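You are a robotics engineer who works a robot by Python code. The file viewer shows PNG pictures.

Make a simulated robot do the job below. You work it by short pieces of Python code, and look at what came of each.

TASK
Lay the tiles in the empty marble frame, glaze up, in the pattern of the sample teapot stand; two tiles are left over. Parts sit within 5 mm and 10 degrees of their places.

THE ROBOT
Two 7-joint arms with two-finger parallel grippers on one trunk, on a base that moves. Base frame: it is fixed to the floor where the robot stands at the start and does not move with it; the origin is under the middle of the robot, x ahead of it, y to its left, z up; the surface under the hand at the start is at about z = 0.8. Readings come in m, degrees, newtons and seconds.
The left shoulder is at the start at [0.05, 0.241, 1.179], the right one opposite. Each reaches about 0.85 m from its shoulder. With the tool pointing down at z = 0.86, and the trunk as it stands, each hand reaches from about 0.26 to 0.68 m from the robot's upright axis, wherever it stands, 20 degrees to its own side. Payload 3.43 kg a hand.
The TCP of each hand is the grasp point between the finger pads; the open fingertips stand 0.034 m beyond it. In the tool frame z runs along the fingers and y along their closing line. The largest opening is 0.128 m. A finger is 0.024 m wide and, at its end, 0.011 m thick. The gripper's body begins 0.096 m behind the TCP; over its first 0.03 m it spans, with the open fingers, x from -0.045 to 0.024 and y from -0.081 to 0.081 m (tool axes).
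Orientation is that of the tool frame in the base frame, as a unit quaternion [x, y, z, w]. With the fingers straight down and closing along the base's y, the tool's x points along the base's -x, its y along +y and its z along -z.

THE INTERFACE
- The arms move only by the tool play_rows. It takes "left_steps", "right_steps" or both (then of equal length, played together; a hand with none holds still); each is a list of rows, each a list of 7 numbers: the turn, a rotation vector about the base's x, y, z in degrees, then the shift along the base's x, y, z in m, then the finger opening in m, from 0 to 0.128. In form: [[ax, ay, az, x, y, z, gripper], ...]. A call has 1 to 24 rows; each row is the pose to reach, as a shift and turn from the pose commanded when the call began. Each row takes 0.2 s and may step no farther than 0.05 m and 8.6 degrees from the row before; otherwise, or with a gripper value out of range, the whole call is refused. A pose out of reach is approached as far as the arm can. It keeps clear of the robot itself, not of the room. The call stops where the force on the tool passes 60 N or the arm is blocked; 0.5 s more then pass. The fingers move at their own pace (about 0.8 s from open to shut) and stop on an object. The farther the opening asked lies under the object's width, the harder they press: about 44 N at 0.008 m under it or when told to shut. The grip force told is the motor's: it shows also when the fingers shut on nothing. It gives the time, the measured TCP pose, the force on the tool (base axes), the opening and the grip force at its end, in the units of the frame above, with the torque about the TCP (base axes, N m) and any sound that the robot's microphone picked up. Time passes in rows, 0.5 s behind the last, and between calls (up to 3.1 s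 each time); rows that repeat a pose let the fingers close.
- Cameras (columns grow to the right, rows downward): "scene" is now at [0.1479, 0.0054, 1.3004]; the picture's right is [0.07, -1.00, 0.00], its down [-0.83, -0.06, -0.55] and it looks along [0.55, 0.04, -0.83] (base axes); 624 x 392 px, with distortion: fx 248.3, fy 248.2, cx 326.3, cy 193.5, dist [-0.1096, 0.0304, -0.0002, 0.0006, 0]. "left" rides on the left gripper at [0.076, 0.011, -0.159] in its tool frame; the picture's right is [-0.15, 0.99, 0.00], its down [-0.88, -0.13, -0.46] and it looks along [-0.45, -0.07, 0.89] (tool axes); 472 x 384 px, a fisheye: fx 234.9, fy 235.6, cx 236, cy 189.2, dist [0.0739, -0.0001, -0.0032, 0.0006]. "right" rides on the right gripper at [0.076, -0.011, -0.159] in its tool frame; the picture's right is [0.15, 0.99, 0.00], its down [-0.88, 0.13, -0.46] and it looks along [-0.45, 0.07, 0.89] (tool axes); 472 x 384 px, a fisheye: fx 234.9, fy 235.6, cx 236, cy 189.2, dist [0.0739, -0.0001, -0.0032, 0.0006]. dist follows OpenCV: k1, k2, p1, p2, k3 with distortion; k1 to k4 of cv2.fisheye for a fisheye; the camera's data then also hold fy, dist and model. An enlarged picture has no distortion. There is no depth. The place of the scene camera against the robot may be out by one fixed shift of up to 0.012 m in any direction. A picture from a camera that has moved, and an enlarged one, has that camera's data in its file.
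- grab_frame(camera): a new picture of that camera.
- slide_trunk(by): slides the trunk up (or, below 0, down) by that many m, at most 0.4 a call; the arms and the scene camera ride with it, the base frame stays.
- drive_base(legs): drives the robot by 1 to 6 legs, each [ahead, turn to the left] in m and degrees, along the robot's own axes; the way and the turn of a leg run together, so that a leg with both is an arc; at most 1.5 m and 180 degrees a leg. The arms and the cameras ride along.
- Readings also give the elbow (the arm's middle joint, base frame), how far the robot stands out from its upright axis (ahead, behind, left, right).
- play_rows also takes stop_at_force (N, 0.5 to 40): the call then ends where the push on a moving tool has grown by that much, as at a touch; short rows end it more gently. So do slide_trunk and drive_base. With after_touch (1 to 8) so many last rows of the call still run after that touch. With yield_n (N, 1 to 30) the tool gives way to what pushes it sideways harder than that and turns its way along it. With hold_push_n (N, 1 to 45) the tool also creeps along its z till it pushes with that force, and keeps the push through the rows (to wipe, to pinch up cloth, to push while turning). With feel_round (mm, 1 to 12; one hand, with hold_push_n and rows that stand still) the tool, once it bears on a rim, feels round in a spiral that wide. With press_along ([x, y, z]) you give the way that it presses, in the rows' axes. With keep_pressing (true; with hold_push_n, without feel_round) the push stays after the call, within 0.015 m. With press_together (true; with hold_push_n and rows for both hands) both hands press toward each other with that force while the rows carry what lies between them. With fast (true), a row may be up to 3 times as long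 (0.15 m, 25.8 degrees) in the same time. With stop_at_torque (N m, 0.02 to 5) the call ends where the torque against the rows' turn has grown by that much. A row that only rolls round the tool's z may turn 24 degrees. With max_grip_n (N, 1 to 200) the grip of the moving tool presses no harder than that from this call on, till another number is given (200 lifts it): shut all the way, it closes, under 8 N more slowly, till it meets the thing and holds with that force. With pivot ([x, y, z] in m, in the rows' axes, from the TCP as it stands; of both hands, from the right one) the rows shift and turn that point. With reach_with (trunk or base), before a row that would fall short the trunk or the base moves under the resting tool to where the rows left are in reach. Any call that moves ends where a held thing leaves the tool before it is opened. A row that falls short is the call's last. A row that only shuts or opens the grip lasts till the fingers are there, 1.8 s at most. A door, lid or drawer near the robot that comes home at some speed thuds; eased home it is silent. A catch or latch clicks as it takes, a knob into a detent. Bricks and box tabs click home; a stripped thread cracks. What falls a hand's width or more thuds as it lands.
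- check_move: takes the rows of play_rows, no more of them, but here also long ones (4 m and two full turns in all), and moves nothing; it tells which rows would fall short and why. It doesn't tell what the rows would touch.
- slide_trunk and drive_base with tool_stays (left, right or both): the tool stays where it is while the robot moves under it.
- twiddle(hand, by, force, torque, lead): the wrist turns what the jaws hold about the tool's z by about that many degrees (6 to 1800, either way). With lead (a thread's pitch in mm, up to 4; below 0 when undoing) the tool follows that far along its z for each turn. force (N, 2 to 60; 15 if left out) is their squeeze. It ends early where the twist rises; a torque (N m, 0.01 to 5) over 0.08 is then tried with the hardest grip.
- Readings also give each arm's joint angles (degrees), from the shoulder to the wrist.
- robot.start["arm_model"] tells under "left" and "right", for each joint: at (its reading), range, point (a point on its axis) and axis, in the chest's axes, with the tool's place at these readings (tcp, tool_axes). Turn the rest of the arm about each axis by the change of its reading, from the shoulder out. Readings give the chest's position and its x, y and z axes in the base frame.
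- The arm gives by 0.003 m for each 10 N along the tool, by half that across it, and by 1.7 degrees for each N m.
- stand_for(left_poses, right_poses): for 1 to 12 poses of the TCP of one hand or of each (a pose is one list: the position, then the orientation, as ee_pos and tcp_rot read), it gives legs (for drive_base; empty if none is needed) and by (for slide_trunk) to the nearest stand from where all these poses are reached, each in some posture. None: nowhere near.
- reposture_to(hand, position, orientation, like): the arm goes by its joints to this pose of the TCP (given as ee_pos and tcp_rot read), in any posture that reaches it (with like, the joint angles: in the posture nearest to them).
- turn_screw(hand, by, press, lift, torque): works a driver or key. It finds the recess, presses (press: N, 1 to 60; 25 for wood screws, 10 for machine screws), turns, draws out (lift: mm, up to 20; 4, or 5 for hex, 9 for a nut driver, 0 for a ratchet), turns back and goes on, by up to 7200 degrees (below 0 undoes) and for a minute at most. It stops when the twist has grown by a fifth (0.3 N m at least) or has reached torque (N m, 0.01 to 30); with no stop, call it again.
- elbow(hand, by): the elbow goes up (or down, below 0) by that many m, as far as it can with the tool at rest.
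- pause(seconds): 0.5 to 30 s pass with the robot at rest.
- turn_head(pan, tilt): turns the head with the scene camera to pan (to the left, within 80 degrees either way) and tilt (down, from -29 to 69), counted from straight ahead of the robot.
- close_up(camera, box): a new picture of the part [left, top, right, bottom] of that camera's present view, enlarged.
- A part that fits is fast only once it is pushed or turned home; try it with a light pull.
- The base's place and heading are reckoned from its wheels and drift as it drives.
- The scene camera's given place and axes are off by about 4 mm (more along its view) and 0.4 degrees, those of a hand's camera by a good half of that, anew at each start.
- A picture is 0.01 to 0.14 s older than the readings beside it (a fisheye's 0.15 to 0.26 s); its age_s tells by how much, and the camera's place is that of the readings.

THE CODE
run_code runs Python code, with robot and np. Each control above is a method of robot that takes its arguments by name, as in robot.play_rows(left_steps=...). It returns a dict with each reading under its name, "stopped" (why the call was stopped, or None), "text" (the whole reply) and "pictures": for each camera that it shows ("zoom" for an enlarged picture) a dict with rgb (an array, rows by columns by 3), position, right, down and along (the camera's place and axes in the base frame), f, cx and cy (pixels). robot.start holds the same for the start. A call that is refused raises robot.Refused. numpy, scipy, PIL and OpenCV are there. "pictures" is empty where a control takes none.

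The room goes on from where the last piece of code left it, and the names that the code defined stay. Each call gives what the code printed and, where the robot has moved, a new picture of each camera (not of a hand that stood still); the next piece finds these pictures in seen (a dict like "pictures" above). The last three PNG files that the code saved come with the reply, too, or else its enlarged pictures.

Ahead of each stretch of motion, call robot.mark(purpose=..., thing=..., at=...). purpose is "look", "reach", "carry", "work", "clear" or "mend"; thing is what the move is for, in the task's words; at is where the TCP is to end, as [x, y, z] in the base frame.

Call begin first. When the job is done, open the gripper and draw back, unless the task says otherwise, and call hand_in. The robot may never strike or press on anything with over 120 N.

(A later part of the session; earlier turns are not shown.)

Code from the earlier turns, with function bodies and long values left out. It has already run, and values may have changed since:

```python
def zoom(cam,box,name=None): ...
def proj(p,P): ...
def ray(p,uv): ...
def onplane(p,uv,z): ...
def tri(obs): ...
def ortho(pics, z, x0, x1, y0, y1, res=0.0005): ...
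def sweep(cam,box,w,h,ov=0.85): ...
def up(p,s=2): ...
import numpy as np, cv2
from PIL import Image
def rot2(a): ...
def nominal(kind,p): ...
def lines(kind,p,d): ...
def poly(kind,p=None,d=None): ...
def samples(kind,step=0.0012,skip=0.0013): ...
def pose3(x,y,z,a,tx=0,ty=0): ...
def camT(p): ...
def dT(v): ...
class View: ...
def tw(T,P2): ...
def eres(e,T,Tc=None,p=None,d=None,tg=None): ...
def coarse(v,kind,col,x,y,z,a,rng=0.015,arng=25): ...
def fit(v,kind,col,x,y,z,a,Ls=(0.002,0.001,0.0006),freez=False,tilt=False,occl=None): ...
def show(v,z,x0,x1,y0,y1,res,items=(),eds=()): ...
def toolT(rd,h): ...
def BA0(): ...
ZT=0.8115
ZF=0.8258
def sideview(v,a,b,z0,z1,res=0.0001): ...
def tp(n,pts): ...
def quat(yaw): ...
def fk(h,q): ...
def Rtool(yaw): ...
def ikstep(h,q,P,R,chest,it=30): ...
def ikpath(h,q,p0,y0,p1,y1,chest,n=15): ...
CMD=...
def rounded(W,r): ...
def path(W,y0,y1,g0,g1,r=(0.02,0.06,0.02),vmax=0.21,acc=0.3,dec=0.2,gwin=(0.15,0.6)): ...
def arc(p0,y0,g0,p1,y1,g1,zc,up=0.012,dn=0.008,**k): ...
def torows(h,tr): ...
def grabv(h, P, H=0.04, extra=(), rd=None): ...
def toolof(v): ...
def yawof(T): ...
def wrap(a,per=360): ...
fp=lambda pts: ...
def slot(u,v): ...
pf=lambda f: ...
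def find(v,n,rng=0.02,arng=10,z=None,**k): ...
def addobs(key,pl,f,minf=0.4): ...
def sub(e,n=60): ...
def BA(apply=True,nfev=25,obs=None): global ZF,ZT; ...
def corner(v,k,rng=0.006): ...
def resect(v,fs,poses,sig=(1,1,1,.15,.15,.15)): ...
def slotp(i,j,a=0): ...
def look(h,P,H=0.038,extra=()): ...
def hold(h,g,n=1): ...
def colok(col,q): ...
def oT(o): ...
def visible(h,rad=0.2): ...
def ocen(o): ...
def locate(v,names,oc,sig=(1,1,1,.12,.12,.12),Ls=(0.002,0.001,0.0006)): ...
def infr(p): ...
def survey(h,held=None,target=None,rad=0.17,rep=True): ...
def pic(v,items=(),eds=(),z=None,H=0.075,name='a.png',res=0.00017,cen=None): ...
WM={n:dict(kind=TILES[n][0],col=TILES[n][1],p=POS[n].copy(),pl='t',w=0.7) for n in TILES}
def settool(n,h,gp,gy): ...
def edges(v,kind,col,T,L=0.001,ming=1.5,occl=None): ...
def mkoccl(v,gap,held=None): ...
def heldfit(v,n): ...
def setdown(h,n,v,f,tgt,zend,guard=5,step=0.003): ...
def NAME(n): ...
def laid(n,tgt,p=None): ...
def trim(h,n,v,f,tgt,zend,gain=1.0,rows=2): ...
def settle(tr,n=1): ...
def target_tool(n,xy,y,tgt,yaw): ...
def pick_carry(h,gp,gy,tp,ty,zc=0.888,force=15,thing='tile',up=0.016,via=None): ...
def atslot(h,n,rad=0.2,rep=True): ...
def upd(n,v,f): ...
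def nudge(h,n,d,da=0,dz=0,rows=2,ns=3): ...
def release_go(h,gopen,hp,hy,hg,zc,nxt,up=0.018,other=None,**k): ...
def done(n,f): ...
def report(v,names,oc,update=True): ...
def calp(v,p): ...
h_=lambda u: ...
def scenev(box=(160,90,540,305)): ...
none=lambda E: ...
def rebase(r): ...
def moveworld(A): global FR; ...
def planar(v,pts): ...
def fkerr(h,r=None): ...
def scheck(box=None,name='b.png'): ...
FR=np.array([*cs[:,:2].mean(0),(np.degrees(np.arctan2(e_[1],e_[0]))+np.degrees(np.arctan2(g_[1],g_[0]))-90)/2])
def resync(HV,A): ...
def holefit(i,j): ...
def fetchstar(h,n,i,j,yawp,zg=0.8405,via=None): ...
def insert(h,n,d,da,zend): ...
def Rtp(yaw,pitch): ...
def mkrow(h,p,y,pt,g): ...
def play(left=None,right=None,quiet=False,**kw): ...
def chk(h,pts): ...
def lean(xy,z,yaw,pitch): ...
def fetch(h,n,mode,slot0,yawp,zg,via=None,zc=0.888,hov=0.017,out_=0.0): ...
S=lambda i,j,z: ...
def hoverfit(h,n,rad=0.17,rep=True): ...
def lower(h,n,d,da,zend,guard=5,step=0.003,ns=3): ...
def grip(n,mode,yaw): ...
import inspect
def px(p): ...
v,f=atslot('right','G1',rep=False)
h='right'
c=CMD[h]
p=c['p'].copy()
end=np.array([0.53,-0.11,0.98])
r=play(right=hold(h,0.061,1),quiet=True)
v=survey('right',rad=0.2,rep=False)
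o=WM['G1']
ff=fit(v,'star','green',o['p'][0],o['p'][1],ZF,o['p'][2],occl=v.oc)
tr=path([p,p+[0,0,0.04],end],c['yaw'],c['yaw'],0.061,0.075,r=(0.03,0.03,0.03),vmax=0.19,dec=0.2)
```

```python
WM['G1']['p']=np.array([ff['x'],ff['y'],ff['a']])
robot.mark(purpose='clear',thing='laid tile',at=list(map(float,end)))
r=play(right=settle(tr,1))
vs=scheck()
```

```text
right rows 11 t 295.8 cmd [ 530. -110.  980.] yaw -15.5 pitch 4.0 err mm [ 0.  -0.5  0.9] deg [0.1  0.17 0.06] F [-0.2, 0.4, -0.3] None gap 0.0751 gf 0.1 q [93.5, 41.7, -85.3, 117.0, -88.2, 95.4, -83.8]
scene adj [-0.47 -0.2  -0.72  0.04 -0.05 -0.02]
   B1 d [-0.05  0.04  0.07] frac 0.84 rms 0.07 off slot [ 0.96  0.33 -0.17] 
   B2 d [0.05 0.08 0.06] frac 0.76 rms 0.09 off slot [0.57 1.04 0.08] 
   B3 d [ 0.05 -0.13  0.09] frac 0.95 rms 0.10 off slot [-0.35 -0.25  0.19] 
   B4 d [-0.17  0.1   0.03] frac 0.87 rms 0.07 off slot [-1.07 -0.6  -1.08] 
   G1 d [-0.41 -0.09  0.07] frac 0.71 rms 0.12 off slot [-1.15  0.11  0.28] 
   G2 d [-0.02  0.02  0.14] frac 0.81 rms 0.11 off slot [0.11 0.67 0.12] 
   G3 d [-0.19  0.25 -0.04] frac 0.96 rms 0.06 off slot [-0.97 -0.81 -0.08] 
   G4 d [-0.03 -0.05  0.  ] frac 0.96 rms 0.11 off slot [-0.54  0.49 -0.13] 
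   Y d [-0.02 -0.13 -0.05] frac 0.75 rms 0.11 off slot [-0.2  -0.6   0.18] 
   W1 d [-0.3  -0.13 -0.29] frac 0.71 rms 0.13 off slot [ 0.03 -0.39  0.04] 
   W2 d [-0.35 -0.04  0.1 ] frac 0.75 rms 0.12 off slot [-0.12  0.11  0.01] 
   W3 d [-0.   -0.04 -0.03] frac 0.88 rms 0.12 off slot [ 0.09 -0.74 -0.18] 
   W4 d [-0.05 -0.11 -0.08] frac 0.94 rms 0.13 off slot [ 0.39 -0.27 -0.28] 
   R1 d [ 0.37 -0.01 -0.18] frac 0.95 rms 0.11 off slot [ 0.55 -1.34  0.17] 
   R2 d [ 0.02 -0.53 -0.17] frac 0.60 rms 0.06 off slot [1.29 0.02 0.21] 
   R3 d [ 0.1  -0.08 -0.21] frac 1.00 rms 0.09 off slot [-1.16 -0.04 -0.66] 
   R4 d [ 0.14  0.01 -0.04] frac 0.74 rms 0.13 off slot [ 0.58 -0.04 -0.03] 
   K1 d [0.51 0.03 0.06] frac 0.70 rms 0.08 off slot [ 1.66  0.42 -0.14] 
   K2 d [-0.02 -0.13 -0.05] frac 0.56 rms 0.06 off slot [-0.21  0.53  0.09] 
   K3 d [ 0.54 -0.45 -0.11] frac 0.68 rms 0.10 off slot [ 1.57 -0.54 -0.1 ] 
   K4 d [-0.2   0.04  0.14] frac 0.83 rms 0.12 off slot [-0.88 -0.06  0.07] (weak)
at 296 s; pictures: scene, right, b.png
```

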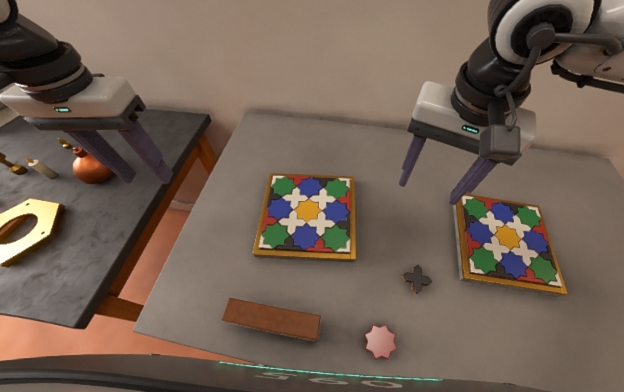

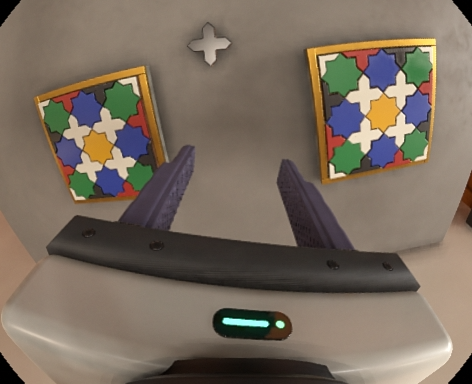

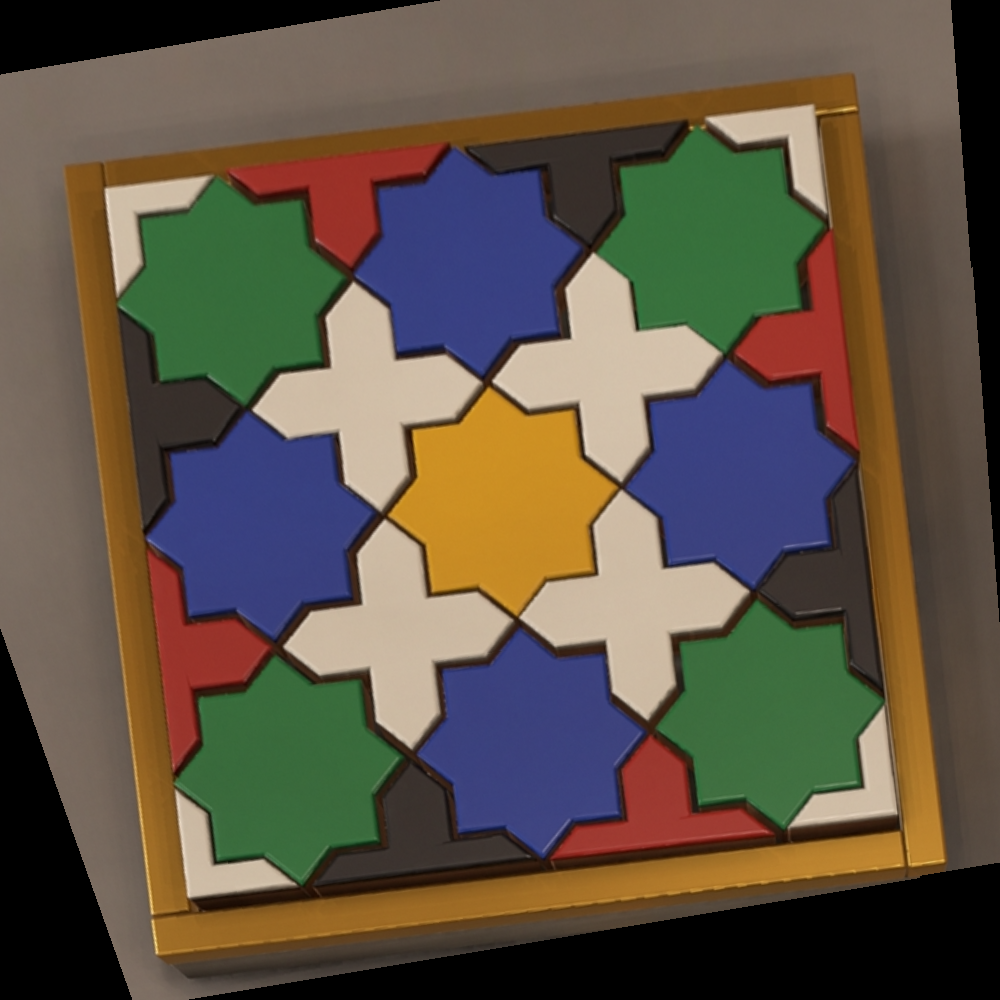

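```python
b=robot.grab_frame(camera='scene')['pictures']['scene']
uv=proj(b,np.array([[x,y,ZF] for x in(0.40,0.67) for y in(-0.47,-0.19)])); lo=uv.min(0); hi=uv.max(0)
v2=View('scene',sweep('scene',[lo[0],lo[1],min(hi[0],623),hi[1]],104,65)); v2.fits={}
A=show(vs,ZF,FR[0]-0.13,FR[0]+0.13,FR[1]-0.13,FR[1]+0.13,0.0004)
B=show(v2,ZF,0.405,0.665,-0.46,-0.20,0.0004)
n_=min(A.shape[0],B.shape[0]); Image.fromarray(np.hstack([A[:n_],B[:n_]])).save('a.png')
z=robot.close_up(camera='right',box=[295,25,450,195])['pictures']['zoom']; Image.fromarray(z['rgb']).save('b.png')
v=survey('right',rad=0.36,rep=False)
report(v,[m for m in v.names if WM[m]['pl']=='f'],v.oc,update=False)
for n in('RS','KC'):
    o=WM[n]; uv=proj(b,np.array([[*o['p'][:2],ZT]]))[0]; print(n,'expected at scene px',uv.round(1))
```

```text
view adj [ 1.21  0.61 -1.47  0.19 -0.12  0.07] sd [0.17 0.13 0.16 0.03 0.03 0.01] tcp-cmd [ 1.22  1.12 -1.03] yaw err 0.07
   B1 d [-0.07  0.07  0.11] frac 0.75 rms 0.10 off slot [ 0.95  0.36 -0.13] 
   B2 d [0.06 0.07 0.04] frac 0.77 rms 0.06 off slot [0.58 1.03 0.07] 
   B3 d [ 0.01 -0.15 -0.04] frac 0.95 rms 0.11 off slot [-0.39 -0.26  0.06] 
   B4 d [-0.07  0.1   0.09] frac 0.78 rms 0.05 off slot [-0.96 -0.61 -1.02] 
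   G1 d [-0.44 -0.1   0.1 ] frac 0.81 rms 0.10 off slot [-1.18  0.1   0.31] 
   G2 d [-0.01  0.11  0.16] frac 0.74 rms 0.11 off slot [0.12 0.76 0.14] 
   G3 d [-0.04  0.22 -0.08] frac 0.98 rms 0.06 off slot [-0.82 -0.86 -0.12] 
   G4 d [-0.    0.13 -0.1 ] frac 0.80 rms 0.12 off slot [-0.49  0.66 -0.23] 
   Y d [-0.   -0.08 -0.07] frac 0.75 rms 0.13 off slot [-0.18 -0.56  0.16] 
   W1 d [-0.29 -0.19 -0.27] frac 0.60 rms 0.09 off slot [ 0.03 -0.45  0.07] 
   W2 d [-0.34 -0.03  0.01] frac 0.60 rms 0.08 off slot [-0.11  0.12 -0.07] 
   W3 d [-0.   -0.04  0.02] frac 0.70 rms 0.11 off slot [ 0.09 -0.74 -0.13] 
   W4 d [-0.08 -0.06 -0.04] frac 0.76 rms 0.12 off slot [ 0.36 -0.22 -0.24] 
   R1 d [-0.01  0.02 -0.24] frac 0.99 rms 0.10 off slot [ 0.17 -1.26  0.11] 
   R2 d [ 0.    0.01 -0.25] frac 0.63 rms 0.07 off slot [1.33 0.55 0.13] 
   R3 d [0.03 0.12 0.04] frac 1.00 rms 0.10 off slot [-1.2   0.17 -0.42] 
   R4 d [ 0.12 -0.13 -0.43] frac 0.58 rms 0.10 off slot [ 0.54 -0.17 -0.42] 
   K1 d [0.48 0.   0.11] frac 0.59 rms 0.10 off slot [ 1.63  0.4  -0.09] 
   K2 d [ 0.05 -0.21  0.04] frac 0.59 rms 0.05 off slot [-0.15  0.45  0.18] 
   K3 d [ 0.21 -0.32  0.03] frac 0.92 rms 0.13 off slot [ 1.25 -0.38  0.04] (weak)
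   K4 d [ 0.85 -0.1   0.18] frac 0.56 rms 0.12 off slot [ 0.15 -0.32  0.12] (weak)
   c0 d [-0.05 -0.04 -0.16] frac 1.00 rms 0.06 
   c1 d [-0.08 -0.08 -0.09] frac 0.86 rms 0.06 
   c2 d [ 0.07 -0.08 -0.08] frac 0.57 rms 0.04 
   c3 d [-0.02 -0.07  0.07] frac 0.68 rms 0.05 
RS expected at scene px [382.  333.6]
KC expected at scene px [417.7 273.2]
at 296 s; pictures: a.png, b.png
```

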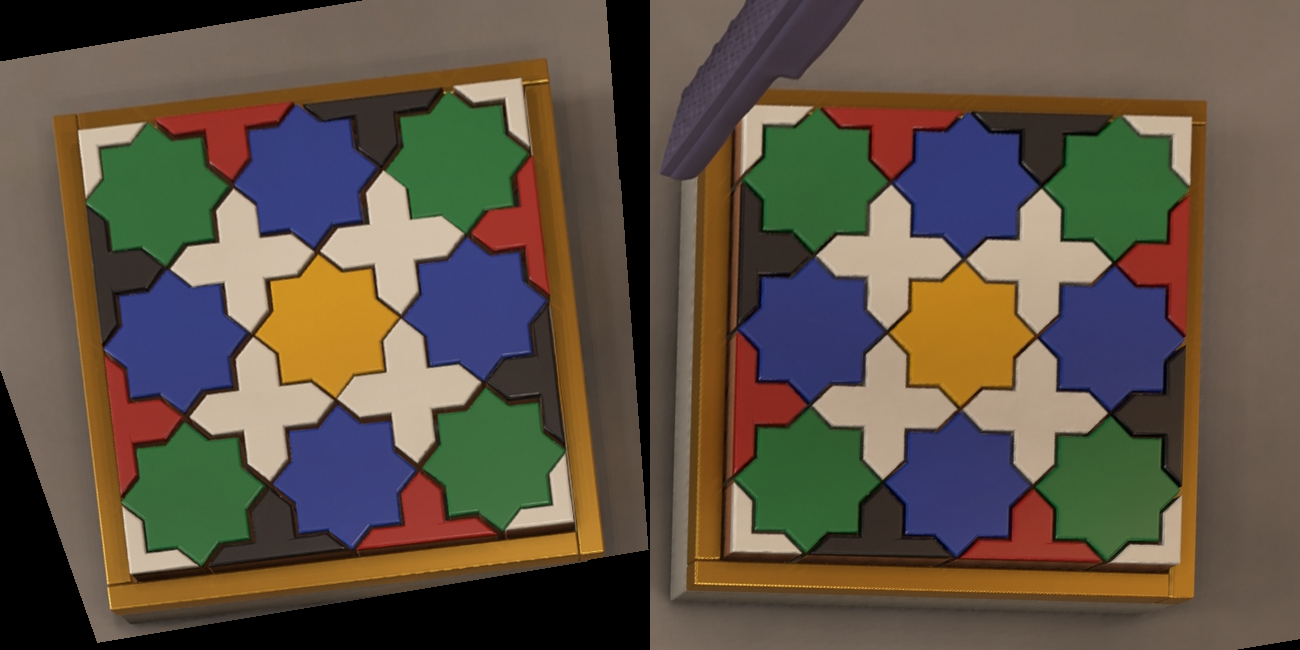

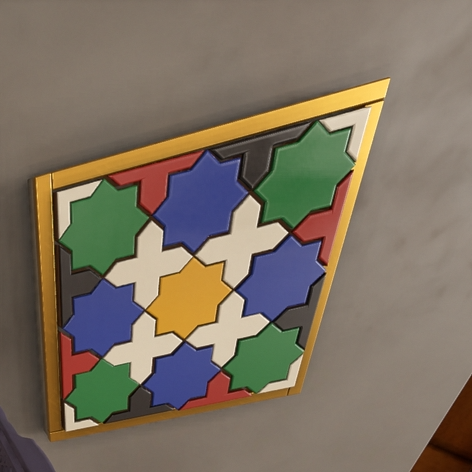

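```python
uv=proj(b,np.array([[x,y,ZT] for x in(0.25,0.47) for y in(-0.19,-0.02)])); lo=uv.min(0); hi=uv.max(0)
v3=View('scene',sweep('scene',[lo[0],lo[1],hi[0],min(hi[1],391)],104,65)); v3.fits={}
for n in('RS','KC'):
    o=WM[n]; ff=fit(v3,o['kind'],o['col'],o['p'][0],o['p'][1],ZT,o['p'][2],Ls=(0.004,0.002,0.001)); print(n,pf(ff) if ff else None,'was',o['p']*[1e3,1e3,1])
x0,x1,y0,y1,s=0.25,0.47,-0.19,-0.02,0.0004
im=np.ascontiguousarray(show(v3,ZT,x0,x1,y0,y1,s))
for n in('RS','KC'):
    o=WM[n]; P=tw(oT(o),poly(o['kind']))[:,:2]; cv2.polylines(im,[np.array([px(q) for q in P])],True,(255,255,0),1)
Image.fromarray(im).save('a.png')
```

```text
RS (304.21 -68.41 811.81) a -13.92 tilt 0.0 0.0 rms 0.12 frac 1.00 mean 0.10 was [304.2605 -68.236  -13.8446]
KC (422.04 -132.46 811.81) a -4.24 tilt 0.0 0.0 rms 0.08 frac 0.85 mean 0.05 was [ 421.7905 -131.7292   -4.4262]
at 296 s; pictures: a.png
```

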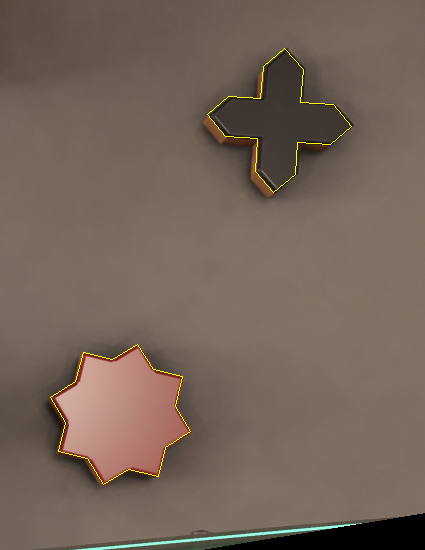

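Request:
hand_in()

```text
Handed in.
```

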